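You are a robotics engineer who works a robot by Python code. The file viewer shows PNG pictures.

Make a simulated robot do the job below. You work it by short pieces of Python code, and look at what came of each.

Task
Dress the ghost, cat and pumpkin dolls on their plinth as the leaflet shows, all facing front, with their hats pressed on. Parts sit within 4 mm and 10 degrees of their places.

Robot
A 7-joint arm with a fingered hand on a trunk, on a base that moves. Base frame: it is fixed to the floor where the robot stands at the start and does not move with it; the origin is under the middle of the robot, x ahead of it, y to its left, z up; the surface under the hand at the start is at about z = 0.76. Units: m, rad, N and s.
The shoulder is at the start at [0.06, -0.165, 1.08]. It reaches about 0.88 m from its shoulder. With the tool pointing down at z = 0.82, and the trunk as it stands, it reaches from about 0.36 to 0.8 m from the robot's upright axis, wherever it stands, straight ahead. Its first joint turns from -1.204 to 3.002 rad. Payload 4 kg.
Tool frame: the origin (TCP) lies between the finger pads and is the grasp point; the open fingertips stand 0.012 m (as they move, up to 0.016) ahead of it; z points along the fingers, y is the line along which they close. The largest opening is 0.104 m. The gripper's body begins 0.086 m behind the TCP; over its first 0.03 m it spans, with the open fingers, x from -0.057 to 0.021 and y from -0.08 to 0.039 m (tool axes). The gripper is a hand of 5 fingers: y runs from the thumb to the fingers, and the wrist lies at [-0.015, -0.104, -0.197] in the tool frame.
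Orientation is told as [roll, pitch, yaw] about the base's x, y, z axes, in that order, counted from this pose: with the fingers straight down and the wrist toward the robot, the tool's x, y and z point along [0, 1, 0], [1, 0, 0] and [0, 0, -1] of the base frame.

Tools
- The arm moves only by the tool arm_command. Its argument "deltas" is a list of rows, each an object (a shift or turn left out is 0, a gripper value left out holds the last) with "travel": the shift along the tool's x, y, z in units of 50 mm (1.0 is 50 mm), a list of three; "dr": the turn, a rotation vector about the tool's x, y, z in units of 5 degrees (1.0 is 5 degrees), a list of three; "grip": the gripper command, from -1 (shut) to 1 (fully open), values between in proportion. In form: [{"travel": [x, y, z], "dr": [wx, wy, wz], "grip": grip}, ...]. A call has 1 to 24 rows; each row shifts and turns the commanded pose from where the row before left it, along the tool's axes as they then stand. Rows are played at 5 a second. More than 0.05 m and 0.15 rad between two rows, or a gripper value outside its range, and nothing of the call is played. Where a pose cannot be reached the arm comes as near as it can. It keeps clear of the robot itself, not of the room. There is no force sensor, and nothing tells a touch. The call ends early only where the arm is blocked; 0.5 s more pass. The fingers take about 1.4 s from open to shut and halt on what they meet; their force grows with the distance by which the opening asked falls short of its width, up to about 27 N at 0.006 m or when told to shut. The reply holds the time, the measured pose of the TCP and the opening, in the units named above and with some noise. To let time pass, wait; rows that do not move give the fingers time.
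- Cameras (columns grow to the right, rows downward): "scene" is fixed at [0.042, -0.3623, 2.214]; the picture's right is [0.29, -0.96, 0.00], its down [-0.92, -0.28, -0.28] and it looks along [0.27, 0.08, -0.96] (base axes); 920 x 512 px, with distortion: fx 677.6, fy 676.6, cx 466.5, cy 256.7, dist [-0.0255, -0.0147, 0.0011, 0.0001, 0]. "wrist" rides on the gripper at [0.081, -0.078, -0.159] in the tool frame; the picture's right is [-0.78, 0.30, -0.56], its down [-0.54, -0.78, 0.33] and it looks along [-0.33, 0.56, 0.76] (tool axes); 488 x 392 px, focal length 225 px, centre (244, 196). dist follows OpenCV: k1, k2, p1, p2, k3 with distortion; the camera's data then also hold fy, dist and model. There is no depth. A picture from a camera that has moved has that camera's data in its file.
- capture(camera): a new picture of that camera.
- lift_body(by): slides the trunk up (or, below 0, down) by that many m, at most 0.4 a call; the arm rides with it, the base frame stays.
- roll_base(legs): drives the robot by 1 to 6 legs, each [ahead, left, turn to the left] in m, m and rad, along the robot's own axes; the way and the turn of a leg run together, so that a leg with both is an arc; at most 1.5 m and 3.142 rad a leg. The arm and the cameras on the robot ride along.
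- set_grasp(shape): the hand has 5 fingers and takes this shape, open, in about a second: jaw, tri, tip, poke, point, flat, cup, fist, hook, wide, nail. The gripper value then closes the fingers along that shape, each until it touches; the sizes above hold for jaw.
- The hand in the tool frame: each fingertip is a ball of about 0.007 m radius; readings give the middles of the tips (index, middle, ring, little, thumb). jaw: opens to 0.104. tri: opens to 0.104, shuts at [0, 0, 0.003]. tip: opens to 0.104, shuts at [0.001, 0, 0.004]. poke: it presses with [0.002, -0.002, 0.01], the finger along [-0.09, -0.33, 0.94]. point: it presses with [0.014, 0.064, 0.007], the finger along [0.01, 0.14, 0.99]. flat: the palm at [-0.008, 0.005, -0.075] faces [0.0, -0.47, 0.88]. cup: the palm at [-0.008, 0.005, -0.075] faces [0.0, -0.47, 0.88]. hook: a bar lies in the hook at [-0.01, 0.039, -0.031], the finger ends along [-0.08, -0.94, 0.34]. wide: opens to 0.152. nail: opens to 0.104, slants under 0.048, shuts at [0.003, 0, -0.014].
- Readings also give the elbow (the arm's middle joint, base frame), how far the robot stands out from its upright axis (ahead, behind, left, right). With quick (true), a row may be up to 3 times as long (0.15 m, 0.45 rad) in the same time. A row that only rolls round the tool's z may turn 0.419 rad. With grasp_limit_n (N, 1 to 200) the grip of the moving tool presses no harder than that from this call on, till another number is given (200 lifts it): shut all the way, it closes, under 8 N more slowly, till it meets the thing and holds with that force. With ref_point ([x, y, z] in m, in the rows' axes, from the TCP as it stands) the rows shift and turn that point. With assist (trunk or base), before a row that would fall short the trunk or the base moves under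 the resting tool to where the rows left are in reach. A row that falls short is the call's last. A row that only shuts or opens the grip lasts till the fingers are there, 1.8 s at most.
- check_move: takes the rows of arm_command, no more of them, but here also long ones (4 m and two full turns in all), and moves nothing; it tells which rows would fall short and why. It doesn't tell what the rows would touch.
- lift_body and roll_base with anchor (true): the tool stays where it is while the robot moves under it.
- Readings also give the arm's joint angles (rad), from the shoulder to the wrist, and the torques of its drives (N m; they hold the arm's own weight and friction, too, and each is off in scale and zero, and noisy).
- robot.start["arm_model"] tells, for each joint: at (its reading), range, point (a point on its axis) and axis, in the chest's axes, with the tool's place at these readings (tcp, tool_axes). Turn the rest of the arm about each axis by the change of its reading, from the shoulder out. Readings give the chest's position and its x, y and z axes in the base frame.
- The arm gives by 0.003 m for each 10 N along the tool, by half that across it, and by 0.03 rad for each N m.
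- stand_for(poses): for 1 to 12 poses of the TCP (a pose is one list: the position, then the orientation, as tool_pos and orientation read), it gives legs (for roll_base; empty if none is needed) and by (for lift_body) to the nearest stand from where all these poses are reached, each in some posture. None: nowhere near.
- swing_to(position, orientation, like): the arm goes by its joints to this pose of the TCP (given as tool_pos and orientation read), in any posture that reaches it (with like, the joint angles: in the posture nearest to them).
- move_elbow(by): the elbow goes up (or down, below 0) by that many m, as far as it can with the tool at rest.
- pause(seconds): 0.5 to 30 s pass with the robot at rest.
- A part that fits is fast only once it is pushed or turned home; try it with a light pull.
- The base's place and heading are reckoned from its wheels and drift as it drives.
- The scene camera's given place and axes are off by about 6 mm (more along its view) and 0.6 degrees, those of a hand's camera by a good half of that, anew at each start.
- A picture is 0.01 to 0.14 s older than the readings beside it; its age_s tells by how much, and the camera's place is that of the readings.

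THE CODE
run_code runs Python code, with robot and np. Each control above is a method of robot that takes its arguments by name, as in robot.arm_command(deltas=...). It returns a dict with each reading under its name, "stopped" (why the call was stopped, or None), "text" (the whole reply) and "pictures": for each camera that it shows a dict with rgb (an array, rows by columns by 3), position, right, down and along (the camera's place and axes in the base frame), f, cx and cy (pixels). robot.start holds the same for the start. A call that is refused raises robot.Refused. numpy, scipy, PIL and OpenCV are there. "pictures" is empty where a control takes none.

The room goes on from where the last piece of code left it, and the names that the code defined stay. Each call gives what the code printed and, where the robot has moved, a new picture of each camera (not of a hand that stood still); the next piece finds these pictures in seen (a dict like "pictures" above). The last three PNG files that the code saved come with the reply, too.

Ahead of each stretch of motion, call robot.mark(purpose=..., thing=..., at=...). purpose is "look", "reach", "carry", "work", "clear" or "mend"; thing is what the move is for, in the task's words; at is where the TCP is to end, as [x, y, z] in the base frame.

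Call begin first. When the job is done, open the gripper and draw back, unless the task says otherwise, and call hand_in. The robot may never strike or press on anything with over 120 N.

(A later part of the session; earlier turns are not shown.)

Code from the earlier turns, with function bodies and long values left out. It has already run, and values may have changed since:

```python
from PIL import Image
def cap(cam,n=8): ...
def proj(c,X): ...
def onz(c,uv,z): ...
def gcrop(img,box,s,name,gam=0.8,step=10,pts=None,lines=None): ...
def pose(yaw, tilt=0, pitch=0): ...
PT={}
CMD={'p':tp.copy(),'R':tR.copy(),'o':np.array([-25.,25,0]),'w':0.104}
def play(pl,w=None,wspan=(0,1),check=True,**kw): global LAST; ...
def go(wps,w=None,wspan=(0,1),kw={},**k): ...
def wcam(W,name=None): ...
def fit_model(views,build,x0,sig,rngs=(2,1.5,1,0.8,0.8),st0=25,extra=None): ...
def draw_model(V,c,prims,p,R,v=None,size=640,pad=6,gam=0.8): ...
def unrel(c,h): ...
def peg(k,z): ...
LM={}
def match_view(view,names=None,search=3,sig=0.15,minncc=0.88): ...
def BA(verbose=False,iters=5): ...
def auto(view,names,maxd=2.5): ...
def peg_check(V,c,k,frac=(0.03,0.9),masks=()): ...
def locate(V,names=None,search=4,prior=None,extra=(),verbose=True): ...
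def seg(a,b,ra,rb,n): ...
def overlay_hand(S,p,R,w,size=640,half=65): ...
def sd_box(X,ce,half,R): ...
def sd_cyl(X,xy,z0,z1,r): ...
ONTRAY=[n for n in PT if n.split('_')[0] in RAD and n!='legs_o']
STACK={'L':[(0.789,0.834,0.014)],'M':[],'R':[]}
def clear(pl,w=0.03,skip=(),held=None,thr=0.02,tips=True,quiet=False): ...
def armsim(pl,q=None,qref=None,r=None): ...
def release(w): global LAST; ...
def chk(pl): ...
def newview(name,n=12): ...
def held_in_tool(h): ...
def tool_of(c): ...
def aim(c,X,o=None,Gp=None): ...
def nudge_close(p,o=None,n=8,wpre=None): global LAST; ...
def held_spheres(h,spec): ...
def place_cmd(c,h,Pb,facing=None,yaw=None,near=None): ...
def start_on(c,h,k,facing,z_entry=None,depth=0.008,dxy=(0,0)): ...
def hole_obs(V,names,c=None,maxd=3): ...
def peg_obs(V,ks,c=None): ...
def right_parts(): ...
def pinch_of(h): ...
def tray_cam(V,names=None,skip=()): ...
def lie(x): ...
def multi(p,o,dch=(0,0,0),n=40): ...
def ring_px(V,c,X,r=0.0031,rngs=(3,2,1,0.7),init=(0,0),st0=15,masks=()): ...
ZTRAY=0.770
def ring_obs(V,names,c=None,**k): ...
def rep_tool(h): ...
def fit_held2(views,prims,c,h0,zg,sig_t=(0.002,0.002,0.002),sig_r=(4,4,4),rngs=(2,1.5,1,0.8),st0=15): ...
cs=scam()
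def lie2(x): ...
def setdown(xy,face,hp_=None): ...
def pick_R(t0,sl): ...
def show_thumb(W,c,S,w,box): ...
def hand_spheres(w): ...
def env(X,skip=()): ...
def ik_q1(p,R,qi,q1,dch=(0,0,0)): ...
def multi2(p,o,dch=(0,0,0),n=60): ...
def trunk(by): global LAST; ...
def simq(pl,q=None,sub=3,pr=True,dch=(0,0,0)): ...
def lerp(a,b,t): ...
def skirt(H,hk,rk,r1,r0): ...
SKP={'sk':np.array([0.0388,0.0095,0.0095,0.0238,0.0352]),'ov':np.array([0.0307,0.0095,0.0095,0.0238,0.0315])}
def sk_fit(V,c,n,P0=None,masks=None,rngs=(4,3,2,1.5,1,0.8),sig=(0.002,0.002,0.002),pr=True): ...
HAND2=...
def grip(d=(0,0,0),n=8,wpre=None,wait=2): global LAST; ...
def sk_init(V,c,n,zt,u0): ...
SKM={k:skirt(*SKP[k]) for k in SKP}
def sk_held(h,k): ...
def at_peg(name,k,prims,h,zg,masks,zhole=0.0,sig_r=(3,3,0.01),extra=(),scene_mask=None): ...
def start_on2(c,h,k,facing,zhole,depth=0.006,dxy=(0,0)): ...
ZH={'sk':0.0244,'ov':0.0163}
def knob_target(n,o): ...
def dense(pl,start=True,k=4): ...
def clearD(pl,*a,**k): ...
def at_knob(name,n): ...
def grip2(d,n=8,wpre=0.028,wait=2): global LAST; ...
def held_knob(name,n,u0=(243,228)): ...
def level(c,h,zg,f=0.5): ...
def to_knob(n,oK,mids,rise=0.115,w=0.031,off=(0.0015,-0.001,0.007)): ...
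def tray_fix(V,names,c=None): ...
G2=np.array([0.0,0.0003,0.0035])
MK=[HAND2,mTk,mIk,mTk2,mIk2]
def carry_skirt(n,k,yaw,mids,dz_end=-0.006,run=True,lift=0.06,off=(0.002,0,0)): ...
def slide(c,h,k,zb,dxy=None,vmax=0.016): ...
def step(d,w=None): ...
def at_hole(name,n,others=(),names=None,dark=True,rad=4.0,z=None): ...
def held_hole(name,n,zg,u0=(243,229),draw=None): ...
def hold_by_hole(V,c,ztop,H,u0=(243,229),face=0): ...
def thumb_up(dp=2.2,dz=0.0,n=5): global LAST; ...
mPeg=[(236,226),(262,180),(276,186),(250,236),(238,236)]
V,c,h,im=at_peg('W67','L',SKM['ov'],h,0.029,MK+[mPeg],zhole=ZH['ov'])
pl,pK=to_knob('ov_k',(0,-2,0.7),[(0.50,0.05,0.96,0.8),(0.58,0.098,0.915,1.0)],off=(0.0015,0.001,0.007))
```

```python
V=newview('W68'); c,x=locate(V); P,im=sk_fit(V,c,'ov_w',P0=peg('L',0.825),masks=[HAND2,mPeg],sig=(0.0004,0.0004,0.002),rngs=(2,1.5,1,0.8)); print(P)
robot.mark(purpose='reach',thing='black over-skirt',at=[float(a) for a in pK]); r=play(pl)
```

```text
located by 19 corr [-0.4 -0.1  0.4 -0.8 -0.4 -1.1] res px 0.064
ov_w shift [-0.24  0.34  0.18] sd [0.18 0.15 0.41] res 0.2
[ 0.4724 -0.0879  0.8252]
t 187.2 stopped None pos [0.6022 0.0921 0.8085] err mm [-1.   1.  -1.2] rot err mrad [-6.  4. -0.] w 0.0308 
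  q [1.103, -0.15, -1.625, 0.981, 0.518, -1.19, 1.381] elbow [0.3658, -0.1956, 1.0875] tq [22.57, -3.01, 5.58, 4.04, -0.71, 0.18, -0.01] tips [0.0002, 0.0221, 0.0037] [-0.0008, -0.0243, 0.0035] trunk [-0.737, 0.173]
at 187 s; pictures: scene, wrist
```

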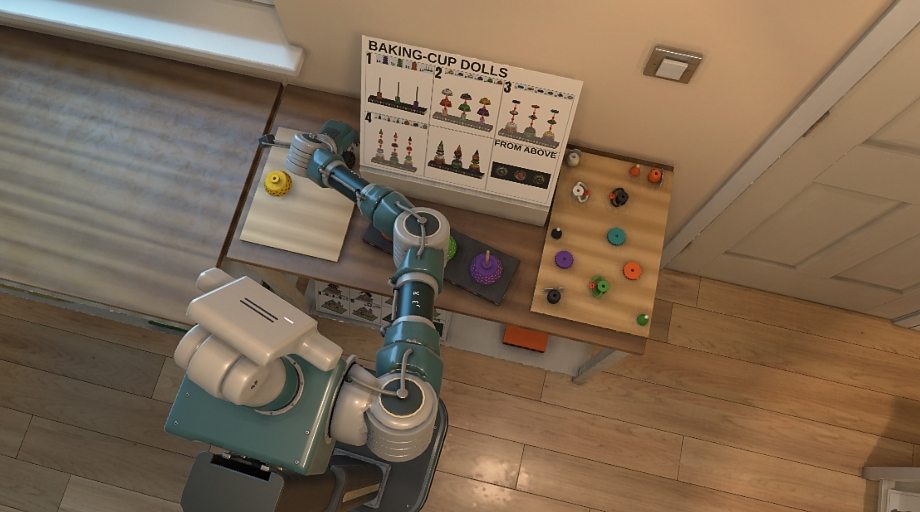

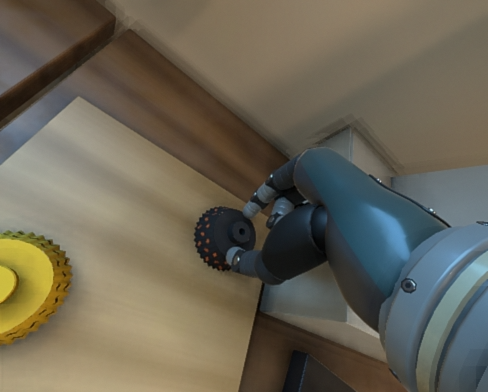

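```python
V=newview('W69'); c=wcam(V); u=proj(c,PT['ov_k']); print(u)
Image.fromarray(np.hstack([gcrop(V['rgbf'],(195,195,285,285),7,None,gam=0.5,pts=[u]),draw_model(V,c,SKM['ov'],PT['ov_k']-[0,0,0.0307],np.eye(3),size=630,gam=0.5)])).save('a.png')
V,c,X,d=at_hole('W69','ov_k',['ov_y'])
```

```text
[242.5951 232.2461]
too few landmarks 1
hole px [241.6 231.2] at [0.6023 0.0913 0.8007] rel pinch [ 1.04 -1.09 -3.04] along/across [ 1.04 -1.09 -3.04] tool-cmd [-2.2  1.4 -2.5]
at 187 s; pictures: a.png
```

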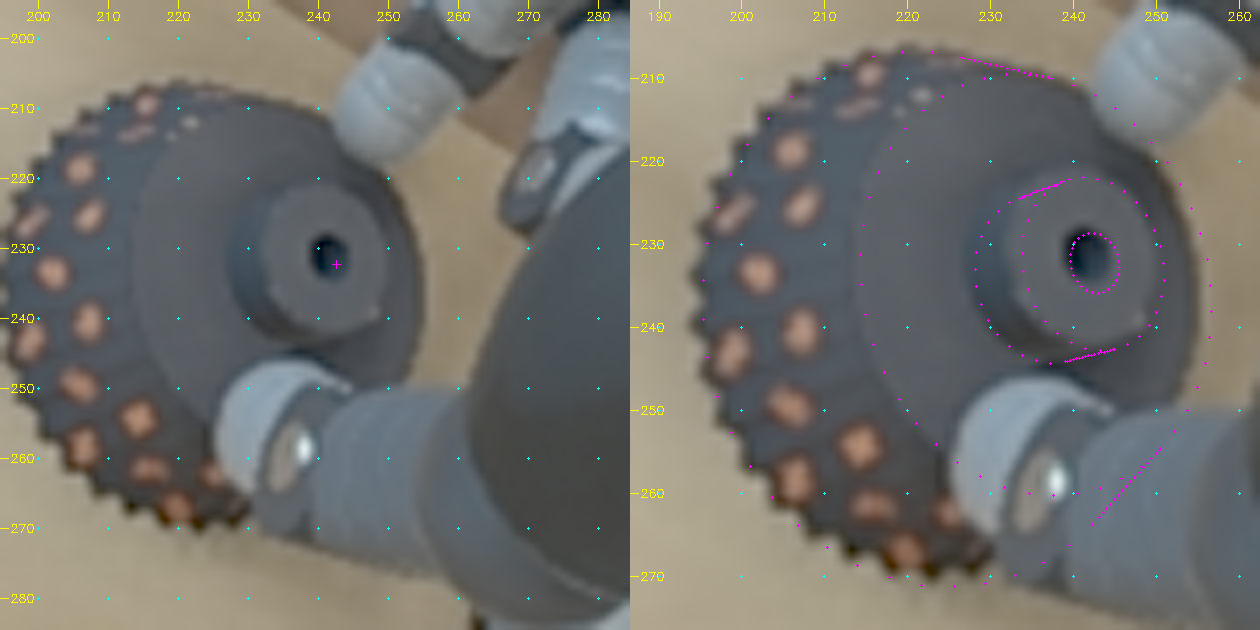

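```python
def pair_fit(V,n,m,c=None):
    c=c or wcam(V); pr=SKM['ov']
    def build(x,i):
        P=np.r_[PT[(n,m)[i]][:2],ZTRAY]+x[:3]+(np.r_[x[3:5],0] if i==0 else 0); return pr,P,np.eye(3)
    x,sd,D,rm=fit_model([(V,c,[HAND2]),(V,c,[HAND2])],build,np.zeros(5),[.002,.002,.0012,.0008,.0004],rngs=(3,2,1.5,1,0.8),st0=15)
    print('shift',(x*1e3).round(2),(sd*1e3).round(2),rm); X=build(x,0)[1]+[0,0,SKP['ov'][0]]; pt,Rt=tool_of(c); d=X-pt-Rt@G2
    print('rel pinch',(d*1e3).round(2)); return d,np.hstack([draw_model(V,c,*build(x,i),v=D[i][3]) for i in (0,1)])
d,im=pair_fit(V,'ov_k','ov_y'); Image.fromarray(im).save('a.png')
```

```text
shift [ 0.49  1.65  0.26 -0.47 -0.1 ] [0.05 0.06 0.32 0.19 0.19] 0.19410465905201843
rel pinch [ 0.76 -0.84 -2.81]
at 187 s; pictures: a.png
```

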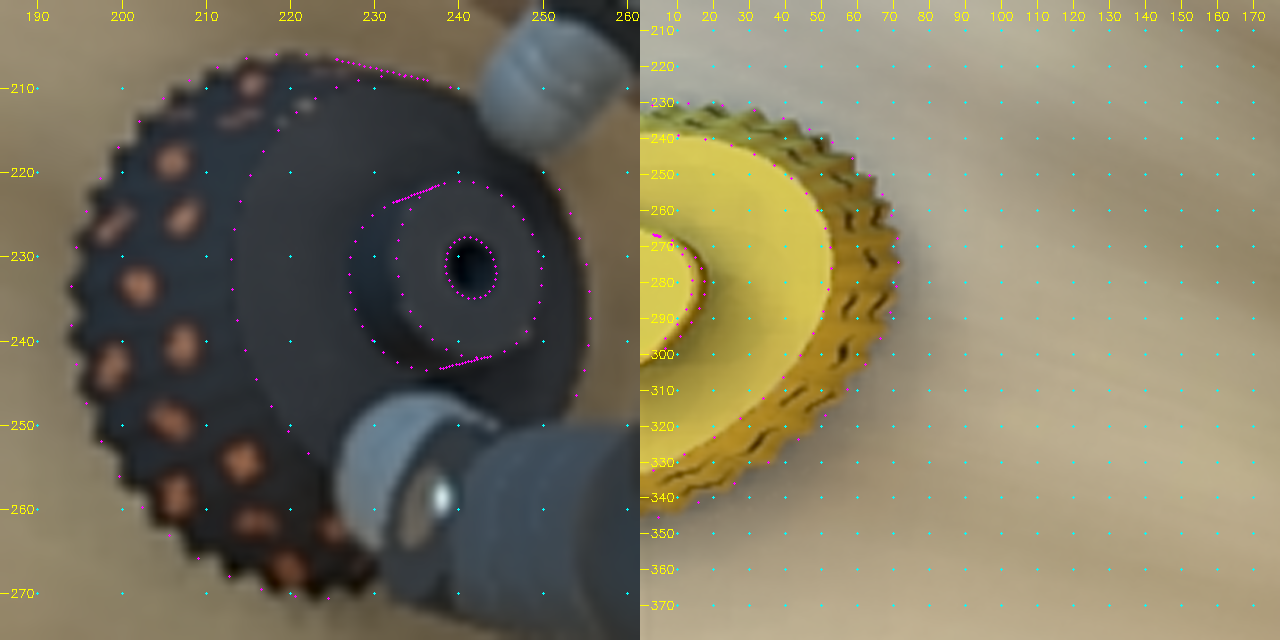

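```python
r=step([0.0003,-0.0008,-0.0036])
```

```text
t 188.0 stopped None pos [0.6025 0.0891 0.8037] err mm [-1.  -1.2 -2.4] rot err mrad [-6.  4. -0.] w 0.0308 
  q [1.098, -0.15, -1.627, 0.976, 0.515, -1.183, 1.381] elbow [0.3639, -0.1969, 1.0877] tq [21.67, -3.58, 5.23, 3.37, -0.7, 0.26, 0.0] tips [0.0002, 0.0221, 0.0037] [-0.0008, -0.0243, 0.0035] trunk [-0.737, 0.173]
at 188 s; pictures: scene, wrist
```

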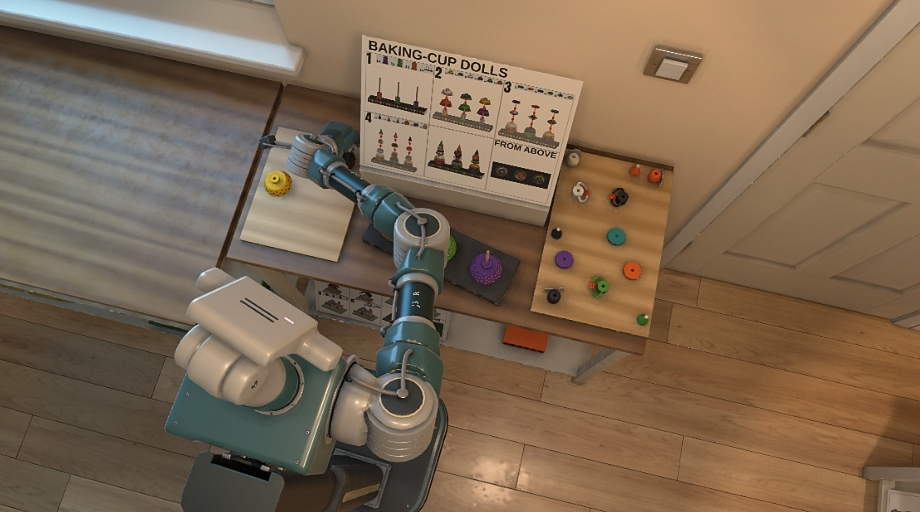

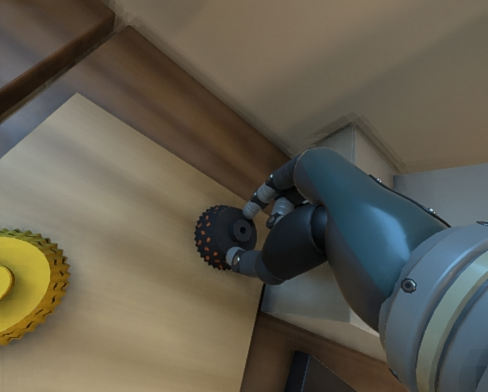

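```python
V=newview('W70'); d,im=pair_fit(V,'ov_k','ov_y'); Image.fromarray(im[:,:640]).save('a.png')
```

```text
shift [ 0.86  0.66  2.52 -0.7   0.14] [0.06 0.06 0.33 0.19 0.21] 0.18311806911507292
rel pinch [0.54 0.66 0.9 ]
at 188 s; pictures: a.png
```

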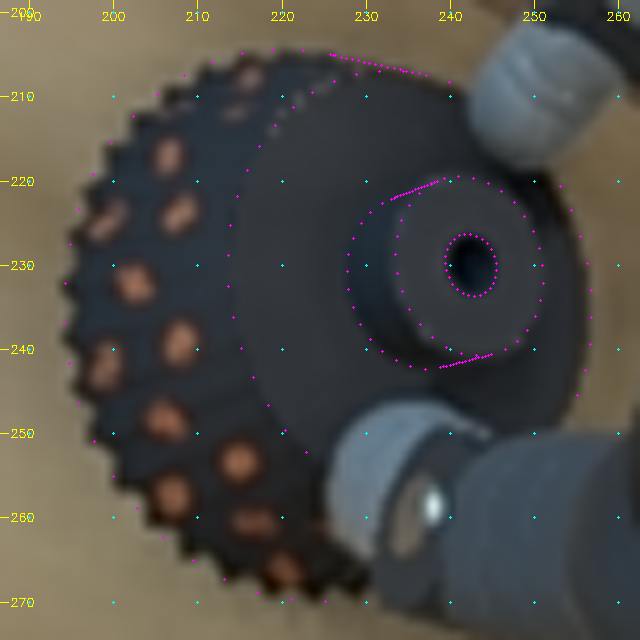

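```python
r=grip([0,0.0004,0],n=6); print('tip gap',round(r['fingertips'][0][1]-r['fingertips'][4][1]-0.014,4))
```

```text
t 190.1 stopped None pos [0.6025 0.0889 0.8036] err mm [-1.  -1.8 -2.5] rot err mrad [-6.  4. -0.] w 0.017 
  q [1.098, -0.15, -1.627, 0.976, 0.515, -1.183, 1.381] elbow [0.3639, -0.1969, 1.0877] tq [21.9, -3.14, 5.21, 3.63, -0.69, 0.19, 0.04] tips [0.0003, 0.0154, 0.0034] [0.0, -0.0161, 0.0031] trunk [-0.737, 0.173]
tip gap 0.0175
at 190 s; pictures: scene, wrist
```

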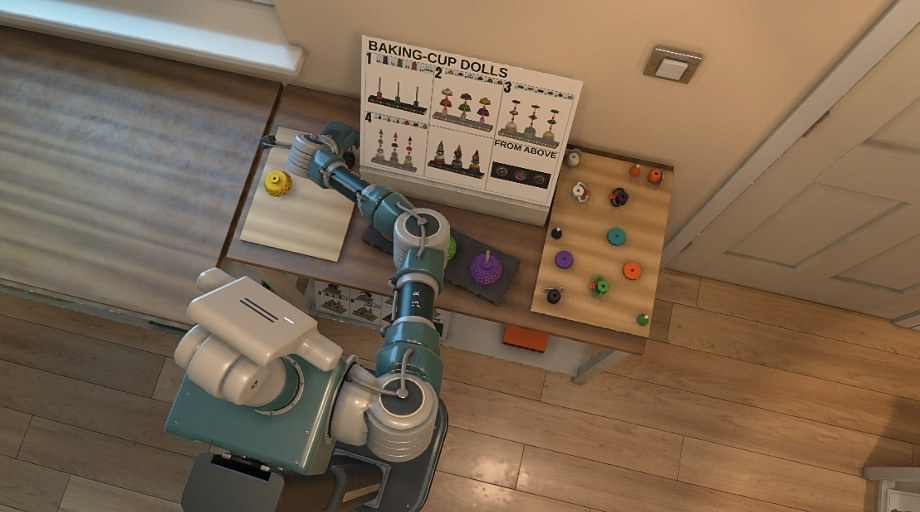

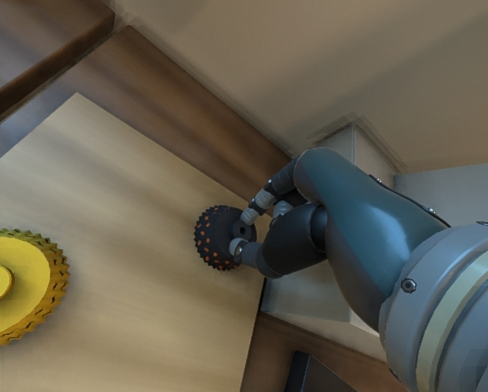

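```python
V=newview('W71'); c=wcam(V); pt,Rt=tool_of(c)
h=hold_by_hole(V,c,(pt+Rt@G2)[2]+0.0009,SKP['ov'][0])
h,im=fit_held2([(V,c,MK)],SKM['ov'],c,h,0.029,sig_t=(0.001,0.001,0.0004),sig_r=(3,3,0.01)); rep_tool(h); Image.fromarray(im).save('a.png')
```

```text
hole px [242.4 230.4] [0.6018 0.0904 0.8031]
axis point nearest the pinch [ 0.6  0.1 -0. ] at height 29.8 axis in tool [-0.0403 -0.0165 -0.9991] side axis in tool [ 0.9992 -0.0013 -0.0403]
held shift mm [ 0.18 -0.03 -0.31] rot deg [ 0.2 -0.2 -0. ] sd [0.22 0.22 0.39] [0.49 0.31 0.01] res 0.12
  axis [-0.0035 -0.0035  1.    ] facing -0.0 bottom [0.6021 0.0904 0.7721]
axis point nearest the pinch [ 0.6  0.3 -0. ] at height 30.1 axis in tool [-0.0438 -0.0201 -0.9988] side axis in tool [ 0.999  -0.0014 -0.0438]
at 190 s; pictures: a.png
```

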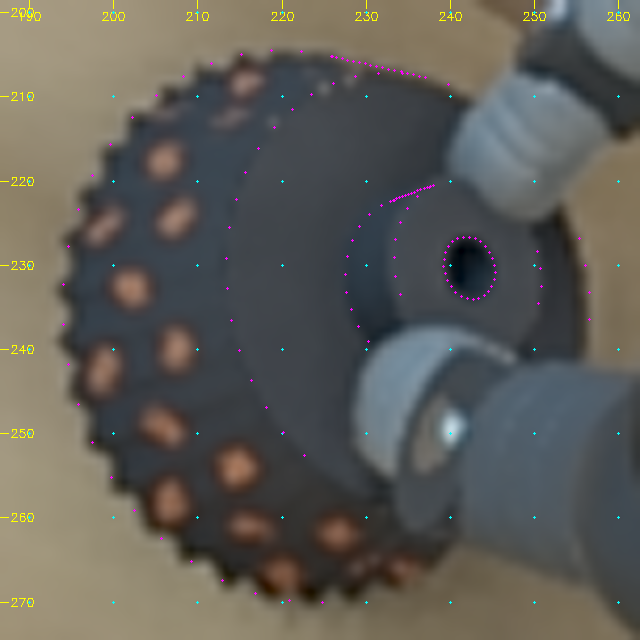

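```python
robot.mark(purpose='carry',thing='black over-skirt',at=[float(a) for a in peg('M',0.857)])
r=play([(CMD['p']+[0,0.1*z,z],CMD['o']) for z in (0.002,0.006,0.014,0.022)]); print('tip gap',round(r['fingertips'][0][1]-r['fingertips'][4][1]-0.014,4))
```

```text
t 191.3 stopped None pos [0.6015 0.0918 0.8259] err mm [-2.  -1.1 -2.2] rot err mrad [-6.  4. -0.] w 0.0169 
  q [1.122, -0.136, -1.602, 1.028, 0.527, -1.232, 1.374] elbow [0.3687, -0.2, 1.0965] tq [22.59, -3.38, 5.85, 3.52, -0.66, 0.18, -0.03] tips [0.0003, 0.0154, 0.0034] [0.0, -0.0161, 0.0031] trunk [-0.737, 0.173]
tip gap 0.0175
at 191 s; pictures: scene, wrist
```

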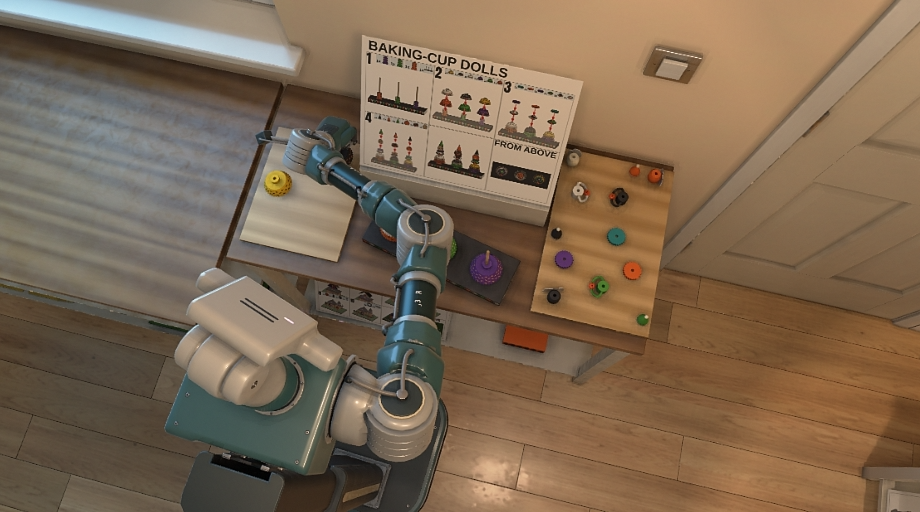

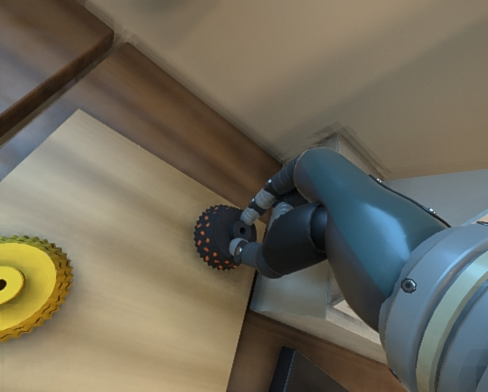

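```python
V=newview('W72'); c=wcam(V)
h,im=fit_held2([(V,c,MK)],SKM['ov'],c,h,0.029,sig_t=(0.001,0.001,0.0006),sig_r=(3,3,0.01)); rep_tool(h); Image.fromarray(im).save('a.png')
ONTRAY.remove('ov_k')
pl=carry_skirt('ov_k','M',45,[(0.52,0.08,-0.015,0.15),(0.47,-0.03,0.014,0.5)],run=False,off=(0.002,0,0),lift=0.04,dz_end=-0.002); chk(pl)
```

```text
held shift mm [ 0.12 -0.18 -0.31] rot deg [ 0.51 -0.55 -0.  ] sd [0.24 0.24 0.44] [0.43 0.31 0.01] res 0.12
  axis [-0.0146 -0.0123  0.9998] facing -0.1 bottom [0.6021 0.0929 0.7918]
axis point nearest the pinch [ 0.4  0.4 -0. ] at height 30.4 axis in tool [-0.0527 -0.0296 -0.9982] side axis in tool [ 0.9986 -0.0016 -0.0527]
14 [array([0.005, 0.061, 0.014]), array([0.002, 0.025, 0.013]), array([0.   , 0.   , 0.003]), array([ 0.  ,  0.  , -0.01])]
clearance mm: [(9, 'pegM', 'held', 52), (15, 'leaflet', 'palm', 6), (19, 'pegL', 'held', 35)]
[ 1.27  1.07 -1.51  2.22  1.02 -0.94  0.46]
14 rows: every row is in reach
at 191 s; pictures: scene, wrist, a.png
```

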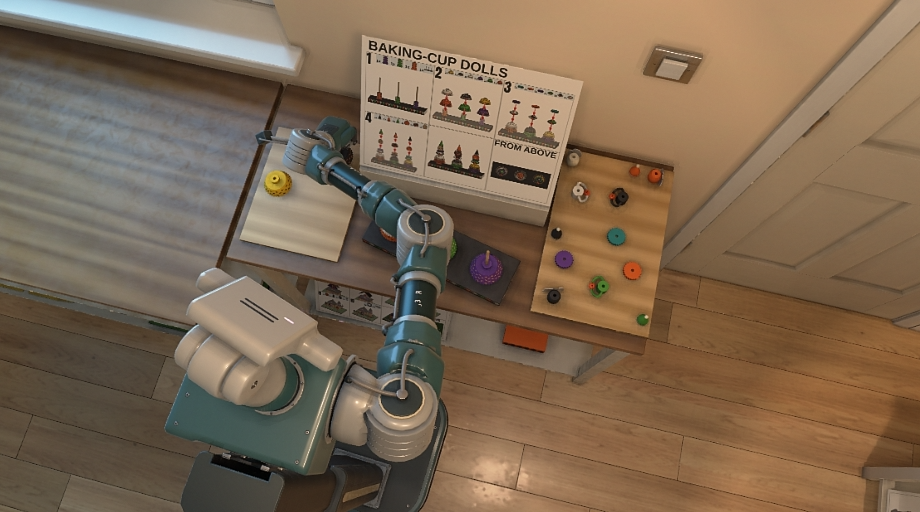

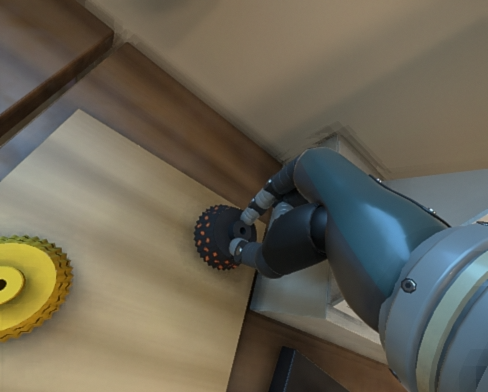

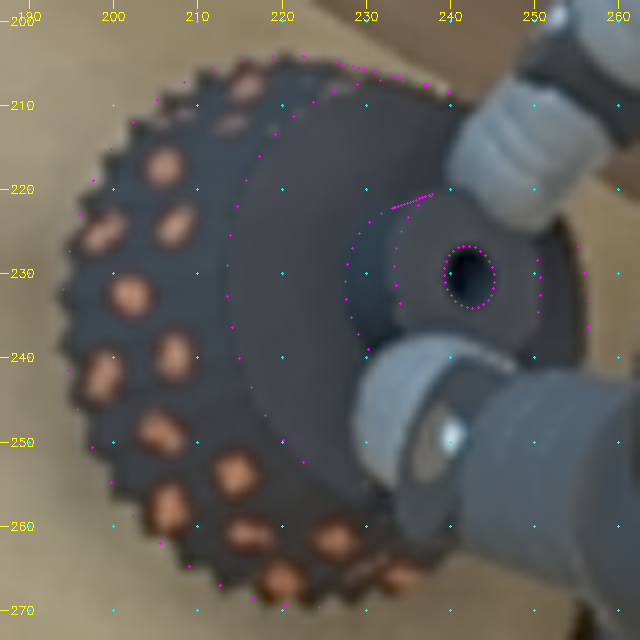

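```python
r=play(pl); print('tip gap',round(r['fingertips'][0][1]-r['fingertips'][4][1]-0.014,4))
```

```text
t 194.5 stopped None pos [ 0.4539 -0.1963  0.9591] err mm [-1.9  0.9  0.6] rot err mrad [-3.  4. -2.] w 0.017 
  q [1.267, 1.056, -1.508, 2.227, 1.009, -0.967, 0.483] elbow [0.2467, -0.5524, 1.1868] tq [15.02, 1.74, 6.99, 3.04, -0.4, 0.78, 0.07] tips [-0.0002, 0.0141, 0.0045] [0.0005, -0.0154, 0.0031] trunk [-0.737, 0.173]
tip gap 0.0155
at 194 s; pictures: scene, wrist
```

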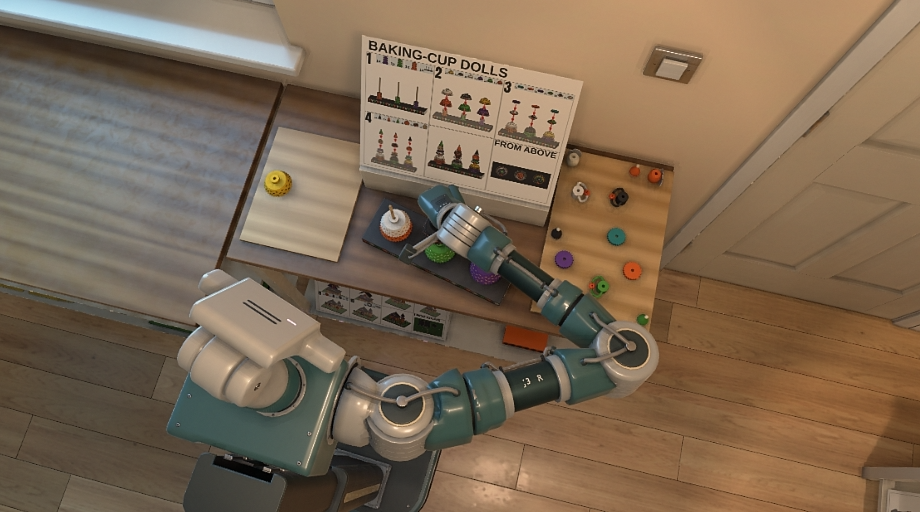

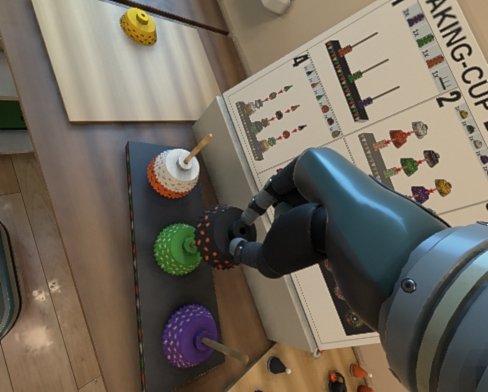

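```python
V,c,h,im=at_peg('W73','M',SKM['ov'],h,0.029,MK,zhole=ZH['ov']); S=cap('scene',12)
b=draw_model(S,cs,SKM['ov'],*unrel(c,h),pad=10,gam=0.55)
Image.fromarray(np.hstack([im,b])).save('a.png')
```

```text
located by 19 corr [-0.1 -1.4 -0.8  0.9  0.2  1.1] res px 0.037
pegs seen 0 tool minus cmd [-2.2  0.2 -0.5] [-1.  7. -2.]
held shift mm [-0.02  0.12 -0.46] rot deg [ 0.38 -0.82  0.  ] sd [0.31 0.09 0.46] [0.35 0.42 0.01] res 0.12
  axis [-0.0073 -0.0052  1.    ] facing 44.9 bottom [ 0.454  -0.1962  0.9237]
axis point nearest the pinch [ 0.5  0.5 -0. ] at height 30.9 axis in tool [-0.0473 -0.0444 -0.9979] side axis in tool [ 0.9989 -0.0014 -0.0473]
hole entry minus peg top [-0.2   0.33 13.36]
at 194 s; pictures: a.png
```

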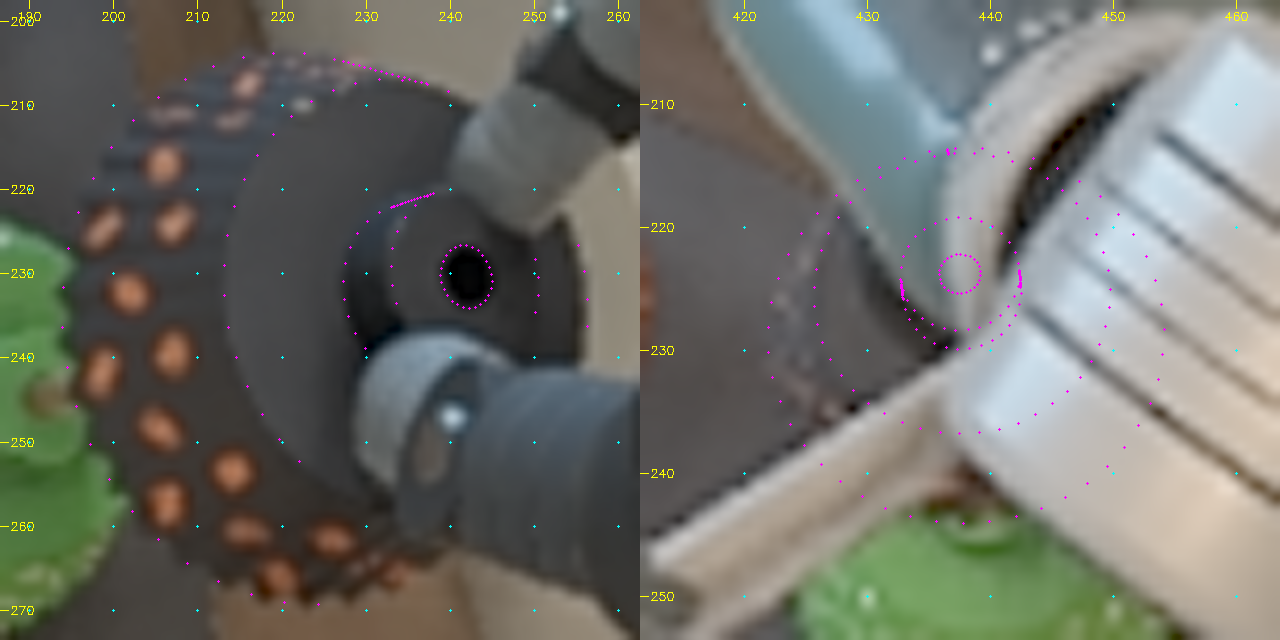

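```python
ZH['ov']=0.0172
r=start_on2(c,h,'M',None,ZH['ov'],depth=0.0155,dxy=(0.0005,0))
```

```text
move [  0.8  -0.2 -14.3] [0.  0.1 0.5]
t 196.4 stopped None pos [ 0.455  -0.1977  0.9281] err mm [-1.6 -0.3 -0.6] rot err mrad [-7.  5. -3.] w 0.017 
  q [1.208, 1.035, -1.531, 2.189, 0.939, -0.932, 0.489] elbow [0.2425, -0.5496, 1.1766] tq [15.31, 1.27, 7.17, 3.42, -0.33, 0.77, 0.08] tips [-0.0003, 0.0149, 0.0041] [0.0005, -0.0154, 0.0031] trunk [-0.737, 0.173]
at 196 s; pictures: scene, wrist
```

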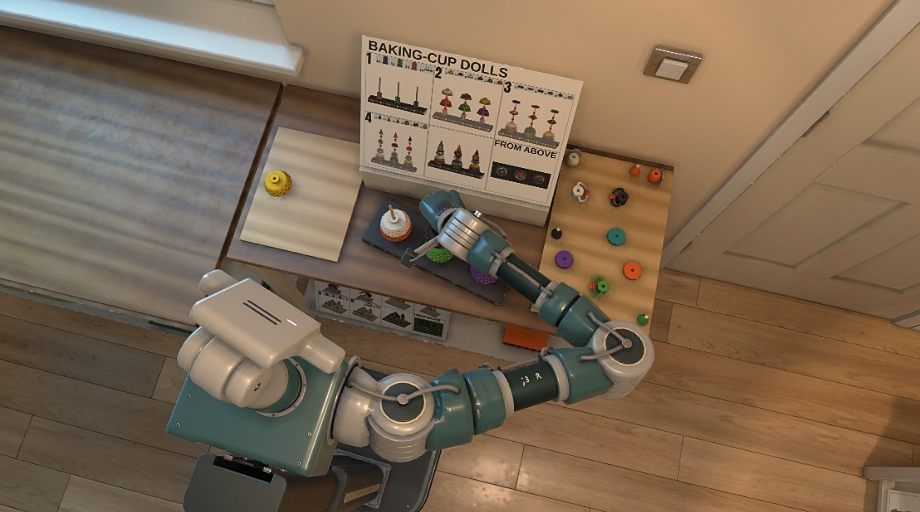

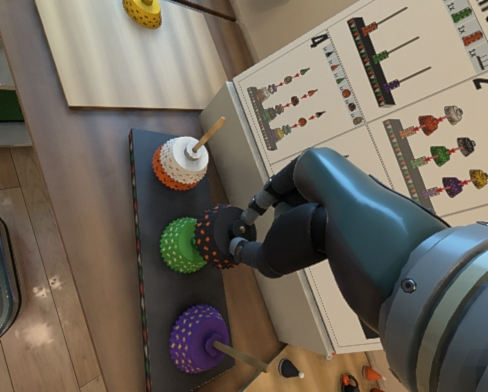

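```python
V,c,h,im=at_peg('W74','M',SKM['ov'],h,0.029,MK,zhole=ZH['ov'])
b=gcrop(V['rgbf'],(225,210,261,246),640/36,None,gam=0.55)
Image.fromarray(np.hstack([im,b[:640]])).save('a.png')
p_,R_=unrel(c,h); dz=0.8252-p_[2]; print(dz)
Gp=np.array([0.0003,0,0.004]); X0=CMD['p']+CMD['R']@Gp; o0=CMD['o'].copy(); pl=[]
for z,t in ((-0.004,2),(-0.010,6),(-0.017,10),(-0.026,13),(-0.038,14),(-0.051,14),(-0.062,14),(dz+0.002,14),(dz,14)):
    o=o0+[0,t,0]; pl.append((X0+[0,0,z]-pose(*o)@Gp,o))
clearD(pl,0.017,skip=('dollM',),thr=0.02,tips=False); chk(pl)
```

```text
located by 21 corr [-0.5 -1.4  0.5 -0.   0.6  0.2] res px 0.039
pegs seen 0 tool minus cmd [-2.1 -0.8 -0.6] [-7.  7. -4.]
held shift mm [ 0.52  0.85 -0.79] rot deg [-0.35 -1.01 -0.  ] sd [0.36 0.1  0.55] [0.39 0.5  0.01] res 0.14
  axis [-0.0175  0.012   0.9998] facing 44.8 bottom [ 0.4558 -0.1971  0.893 ]
axis point nearest the pinch [ 0.8  1.4 -0.1] at height 31.7 axis in tool [-0.0306 -0.0526 -0.9981] side axis in tool [ 0.9995 -0.0005 -0.0306]
hole entry minus peg top [  1.39  -0.22 -16.41]
-0.06778221495380043
clearance mm: [(7, 'pegM', 'curl', 15)]
9 rows: every row is in reach
at 196 s; pictures: scene, wrist, a.png
```

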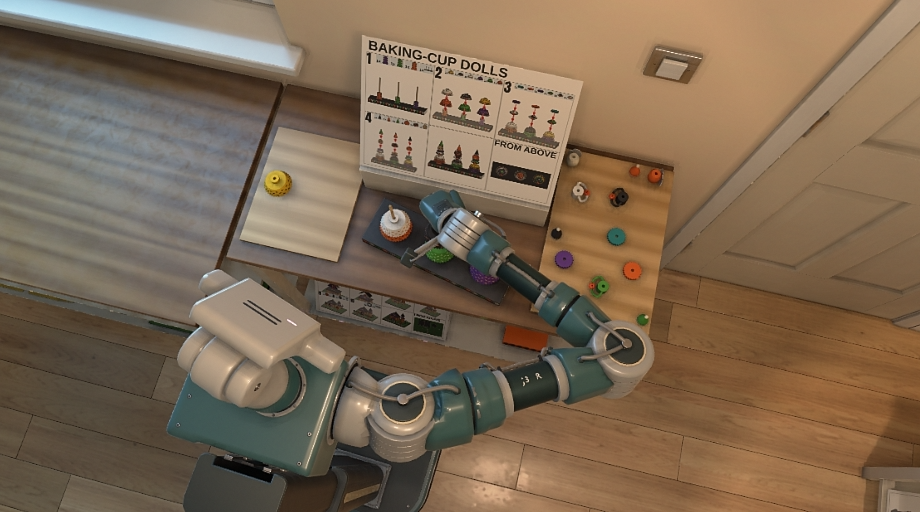

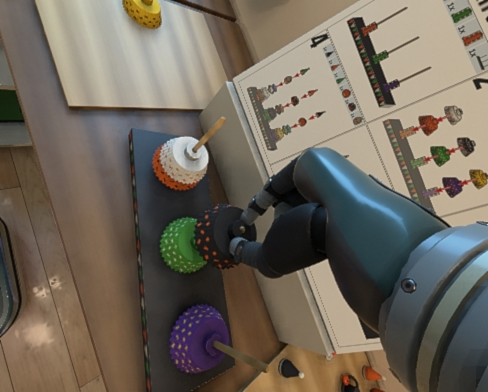

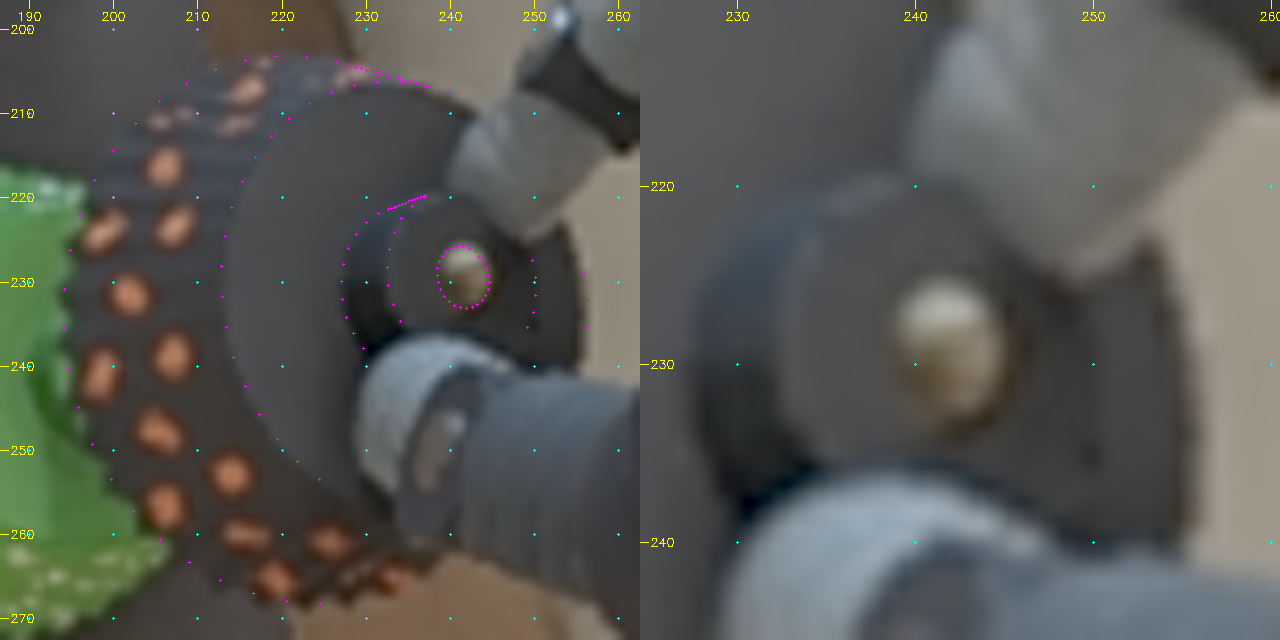

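```python
dz=-0.0688; pl=[]
for z,t in ((-0.004,2),(-0.010,6),(-0.017,10),(-0.026,12.5),(-0.038,13),(-0.051,13),(-0.061,13),(dz+0.002,13),(dz,13)):
    o=o0+[0,t,0]; pl.append((X0+[0,0,z]-pose(*o)@Gp,o))
r=play(pl); print('tip gap',round(r['fingertips'][0][1]-r['fingertips'][4][1]-0.014,4))
```

```text
t 199.1 stopped None pos [ 0.4564 -0.1973  0.86  ] err mm [-0.8  0.8  0.2] rot err mrad [-6.  4. -5.] w 0.0169 
  q [1.105, 1.016, -1.592, 1.967, 1.19, -0.668, 0.271] elbow [0.243, -0.5427, 1.1554] tq [14.95, 1.29, 7.08, 4.69, 0.29, 1.27, 0.12] tips [-0.0003, 0.0149, 0.0041] [0.0005, -0.0154, 0.0031] trunk [-0.737, 0.173]
tip gap 0.0163
at 199 s; pictures: scene, wrist
```

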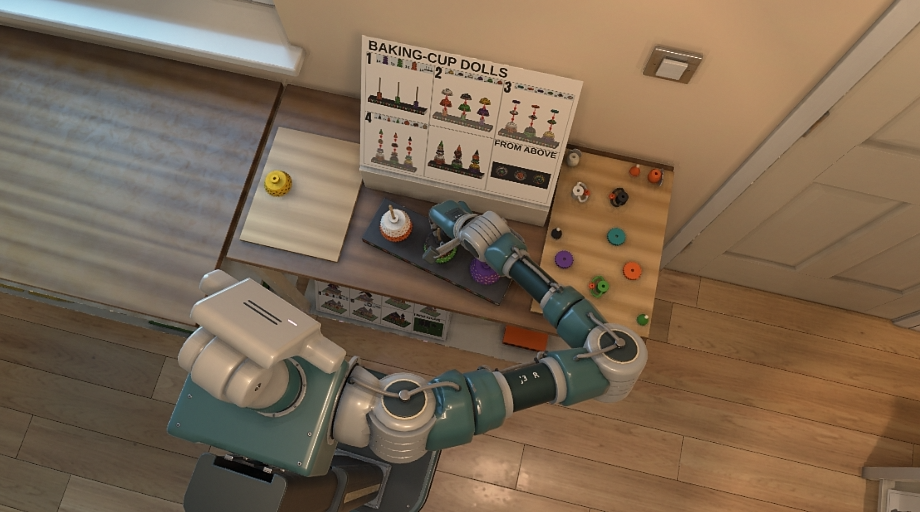

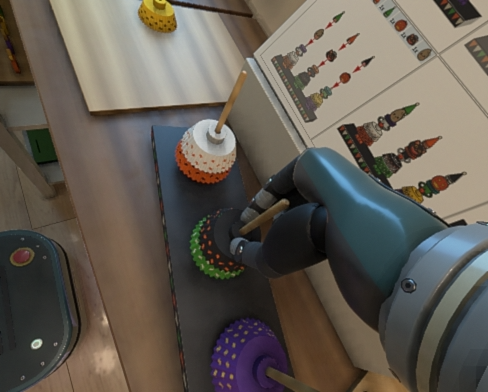

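```python
V=newview('W75'); c,x=locate(V,extra=peg_obs(V,'L')); P,im=sk_fit(V,c,'ov_k',P0=peg('M',0.8255),masks=MK+[mPeg],sig=(0.0004,0.0004,0.002),rngs=(2,1.5,1,0.8)); print(P)
P,im2=sk_fit(V,c,'ov_w',P0=peg('L',0.8255),sig=(0.0004,0.0004,0.002),rngs=(2,1.5,1,0.8)); print(P)
Image.fromarray(np.hstack([im,im2])).save('a.png')
STACK['L']=[(0.784,0.804,0.014),(0.804,0.826,0.035),(0.826,0.8465,0.032),(0.8465,0.856,0.0095)]; STACK['M']=list(STACK['L'])
pl,pK=to_knob('ov_y',(32,16,1.0),[(0.465,0.03,0.962,0.6)],off=(0.0015,-0.001,0.007))
```

```text
located by 12 corr [-0.8 -0.2 -0.4 -0.3  0.1 -0.1] res px 0.041
ov_k shift [-0.    1.19 -0.3 ] sd [0.25 0.15 0.6 ] res 0.19
[ 0.4541 -0.1954  0.8252]
ov_w shift [-0.27 -1.3  -0.87] sd [0.21 0.25 0.37] res 0.2
[ 0.4723 -0.0896  0.8246]
clearance mm: [(2, 'dollM', 'itip', 0), (6, 'ov_y', 'ttip', 60), (7, 'pegM', 'curl', 0)]
15 rows: every row is in reach
[ 1.02 -0.14 -1.59  1.11  0.71 -0.77  1.  ]
at 199 s; pictures: scene, wrist, a.png
```

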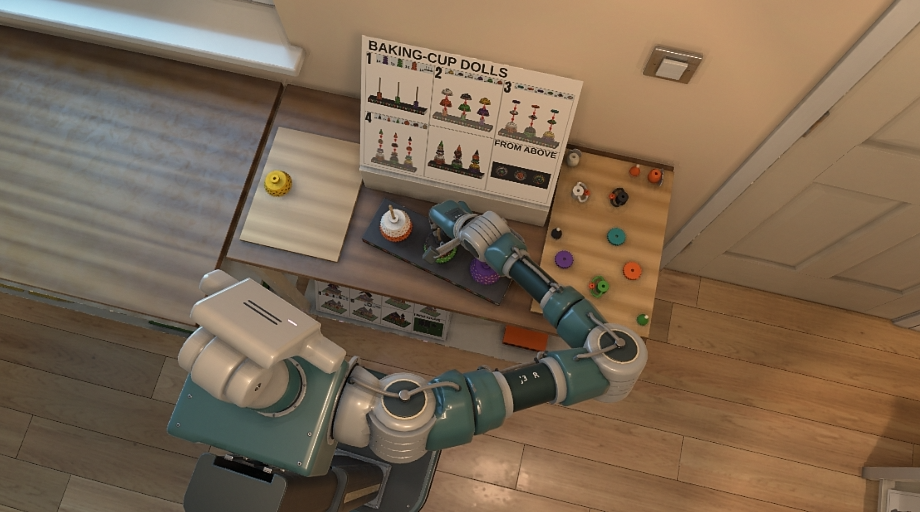

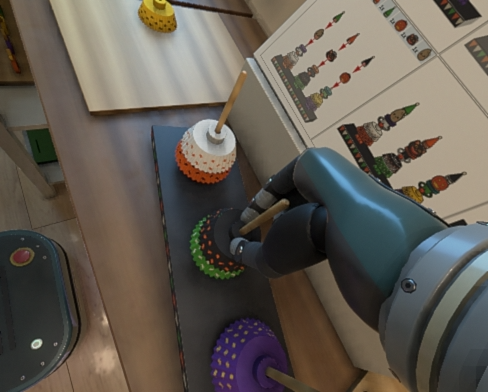

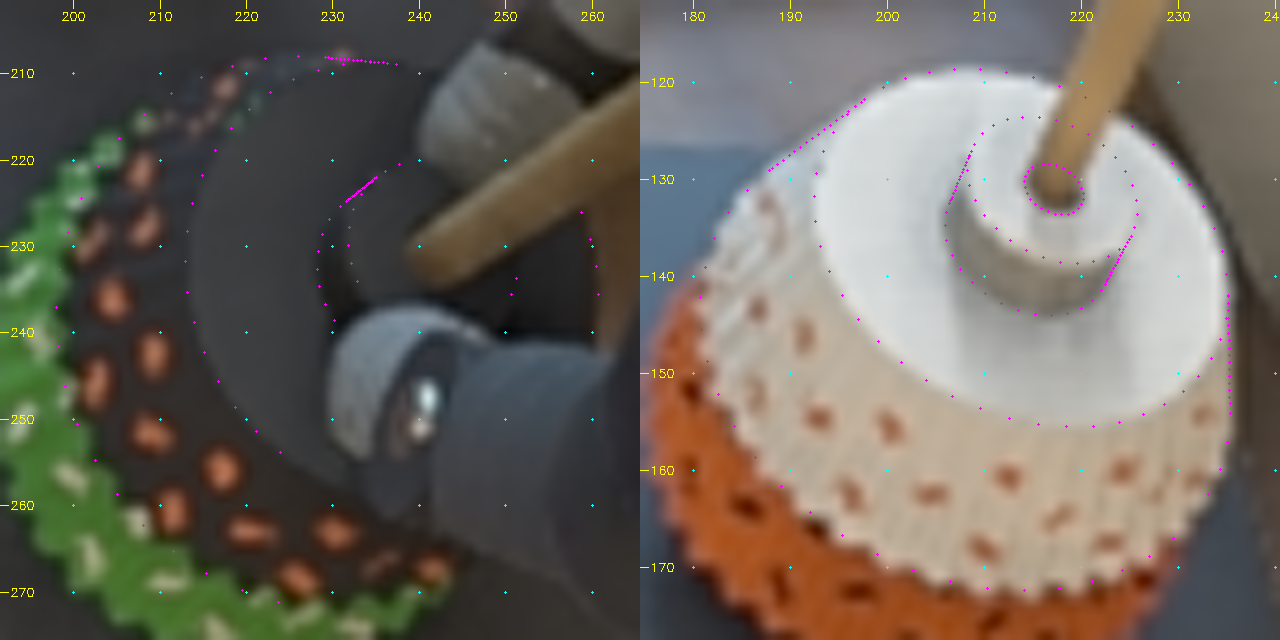

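```python
robot.mark(purpose='clear',thing='black over-skirt',at=[float(a) for a in CMD['p']+[0,0,0.10]])
r=release(0.031)
robot.mark(purpose='reach',thing='yellow over-skirt',at=[float(a) for a in pK]); r=play(pl)
```

```text
t 200.6 stopped None pos [ 0.4562 -0.1963  0.8604] err mm [-1.   1.8  0.6] rot err mrad [-4.  6. -5.] w 0.0312 
  q [1.105, 1.016, -1.592, 1.967, 1.19, -0.667, 0.271] elbow [0.2438, -0.5441, 1.1551] tq [15.47, 2.6, 7.1, 4.19, 0.1, 1.08, 0.02] tips [0.0005, 0.0222, 0.004] [-0.0001, -0.0231, 0.0029] trunk [-0.737, 0.173]
t 204.7 stopped None pos [0.5043 0.2075 0.8069] err mm [-1.5 -0.5 -2.7] rot err mrad [-8.  3. -4.] w 0.0315 
  q [1.026, -0.138, -1.604, 1.105, 0.717, -0.771, 1.011] elbow [0.3531, -0.199, 1.0715] tq [20.73, -3.91, 6.36, 5.4, -0.25, 0.95, -0.01] tips [0.0005, 0.0222, 0.004] [-0.0001, -0.0231, 0.0029] trunk [-0.737, 0.173]
at 205 s; pictures: scene, wrist
```

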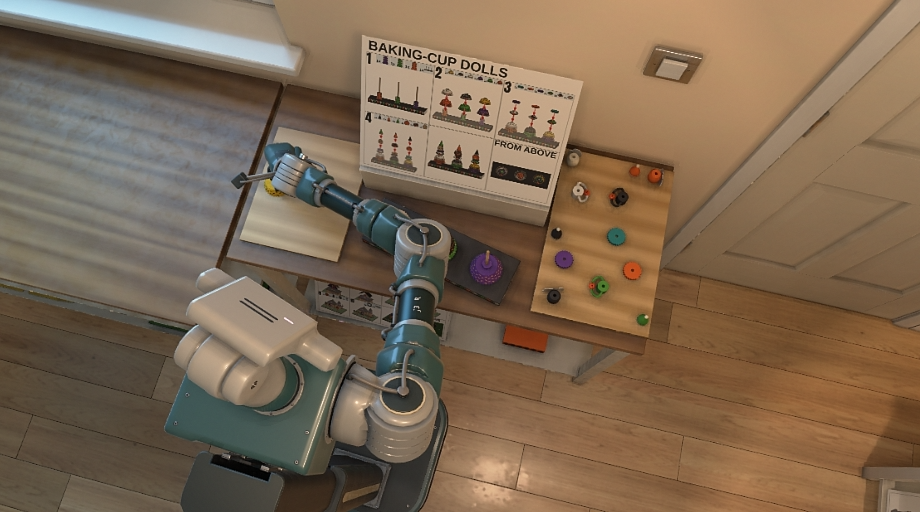

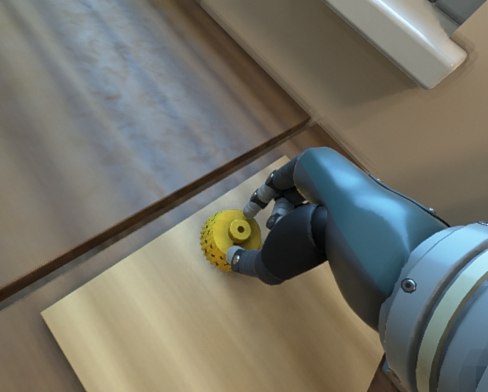

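```python
V,c,P,d,im=at_knob('W76','ov_y'); Image.fromarray(im).save('a.png')
pt,Rt=tool_of(c); X=onz(c,proj(c,P+[0,0,0.0307]),0.8007); print('by known height',((X-pt-Rt@G2)*1e3).round(2))
print([k for k in LM if not k.startswith('lf')])
```

```text
ov_y shift [-0.26  0.04  0.27] sd [0.2  0.07 0.41] res 0.17
at [0.5054 0.2101 0.801 ] knob top rel pinch [ 1.18  2.86 -3.1 ] along/across [ 2.51  1.8  -3.1 ] tool-cmd [-1.3 -1.7 -2.1]
by known height [ 1.31  2.89 -3.37]
[]
at 205 s; pictures: a.png
```

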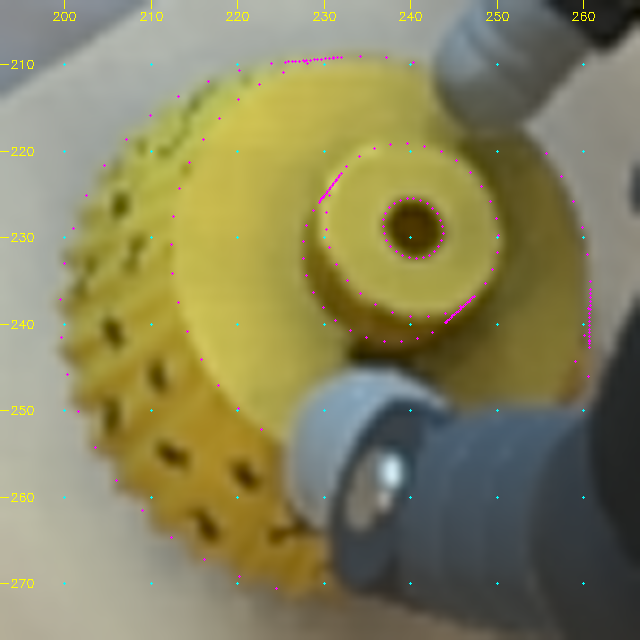

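```python
r=step([0.0008,0.0028,-0.0041])
```

```text
t 205.6 stopped None pos [0.5078 0.2102 0.8035] err mm [ 1.2 -0.6 -2. ] rot err mrad [-8.  3. -4.] w 0.0316 
  q [1.019, -0.154, -1.604, 1.073, 0.723, -0.759, 0.998] elbow [0.3506, -0.1969, 1.0678] tq [19.59, -4.35, 5.7, 4.67, -0.29, 1.07, -0.01] tips [0.0005, 0.0222, 0.004] [-0.0001, -0.0231, 0.0029] trunk [-0.737, 0.173]
at 206 s; pictures: scene, wrist
```

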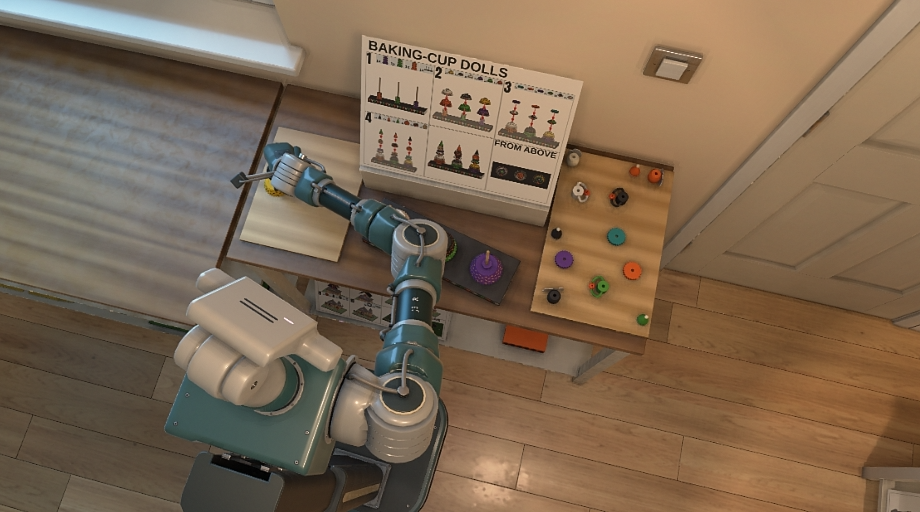

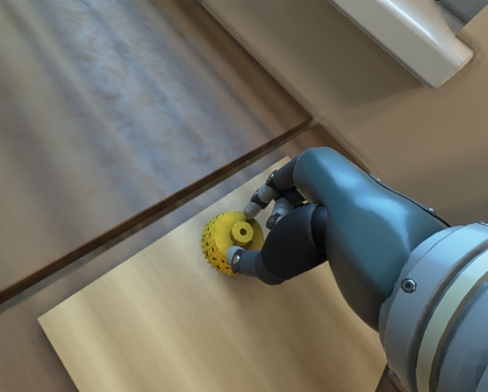

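```python
V,c,P,d,im=at_knob('W77','ov_y'); Image.fromarray(im).save('a.png')
```

```text
ov_y shift [ 0.07  0.02 -0.36] sd [0.21 0.07 0.44] res 0.21
at [0.5065 0.2112 0.8003] knob top rel pinch [-0.21 -0.51  0.43] along/across [-0.45 -0.32  0.43] tool-cmd [ 0.3 -0.  -2.2]
at 206 s; pictures: a.png
```

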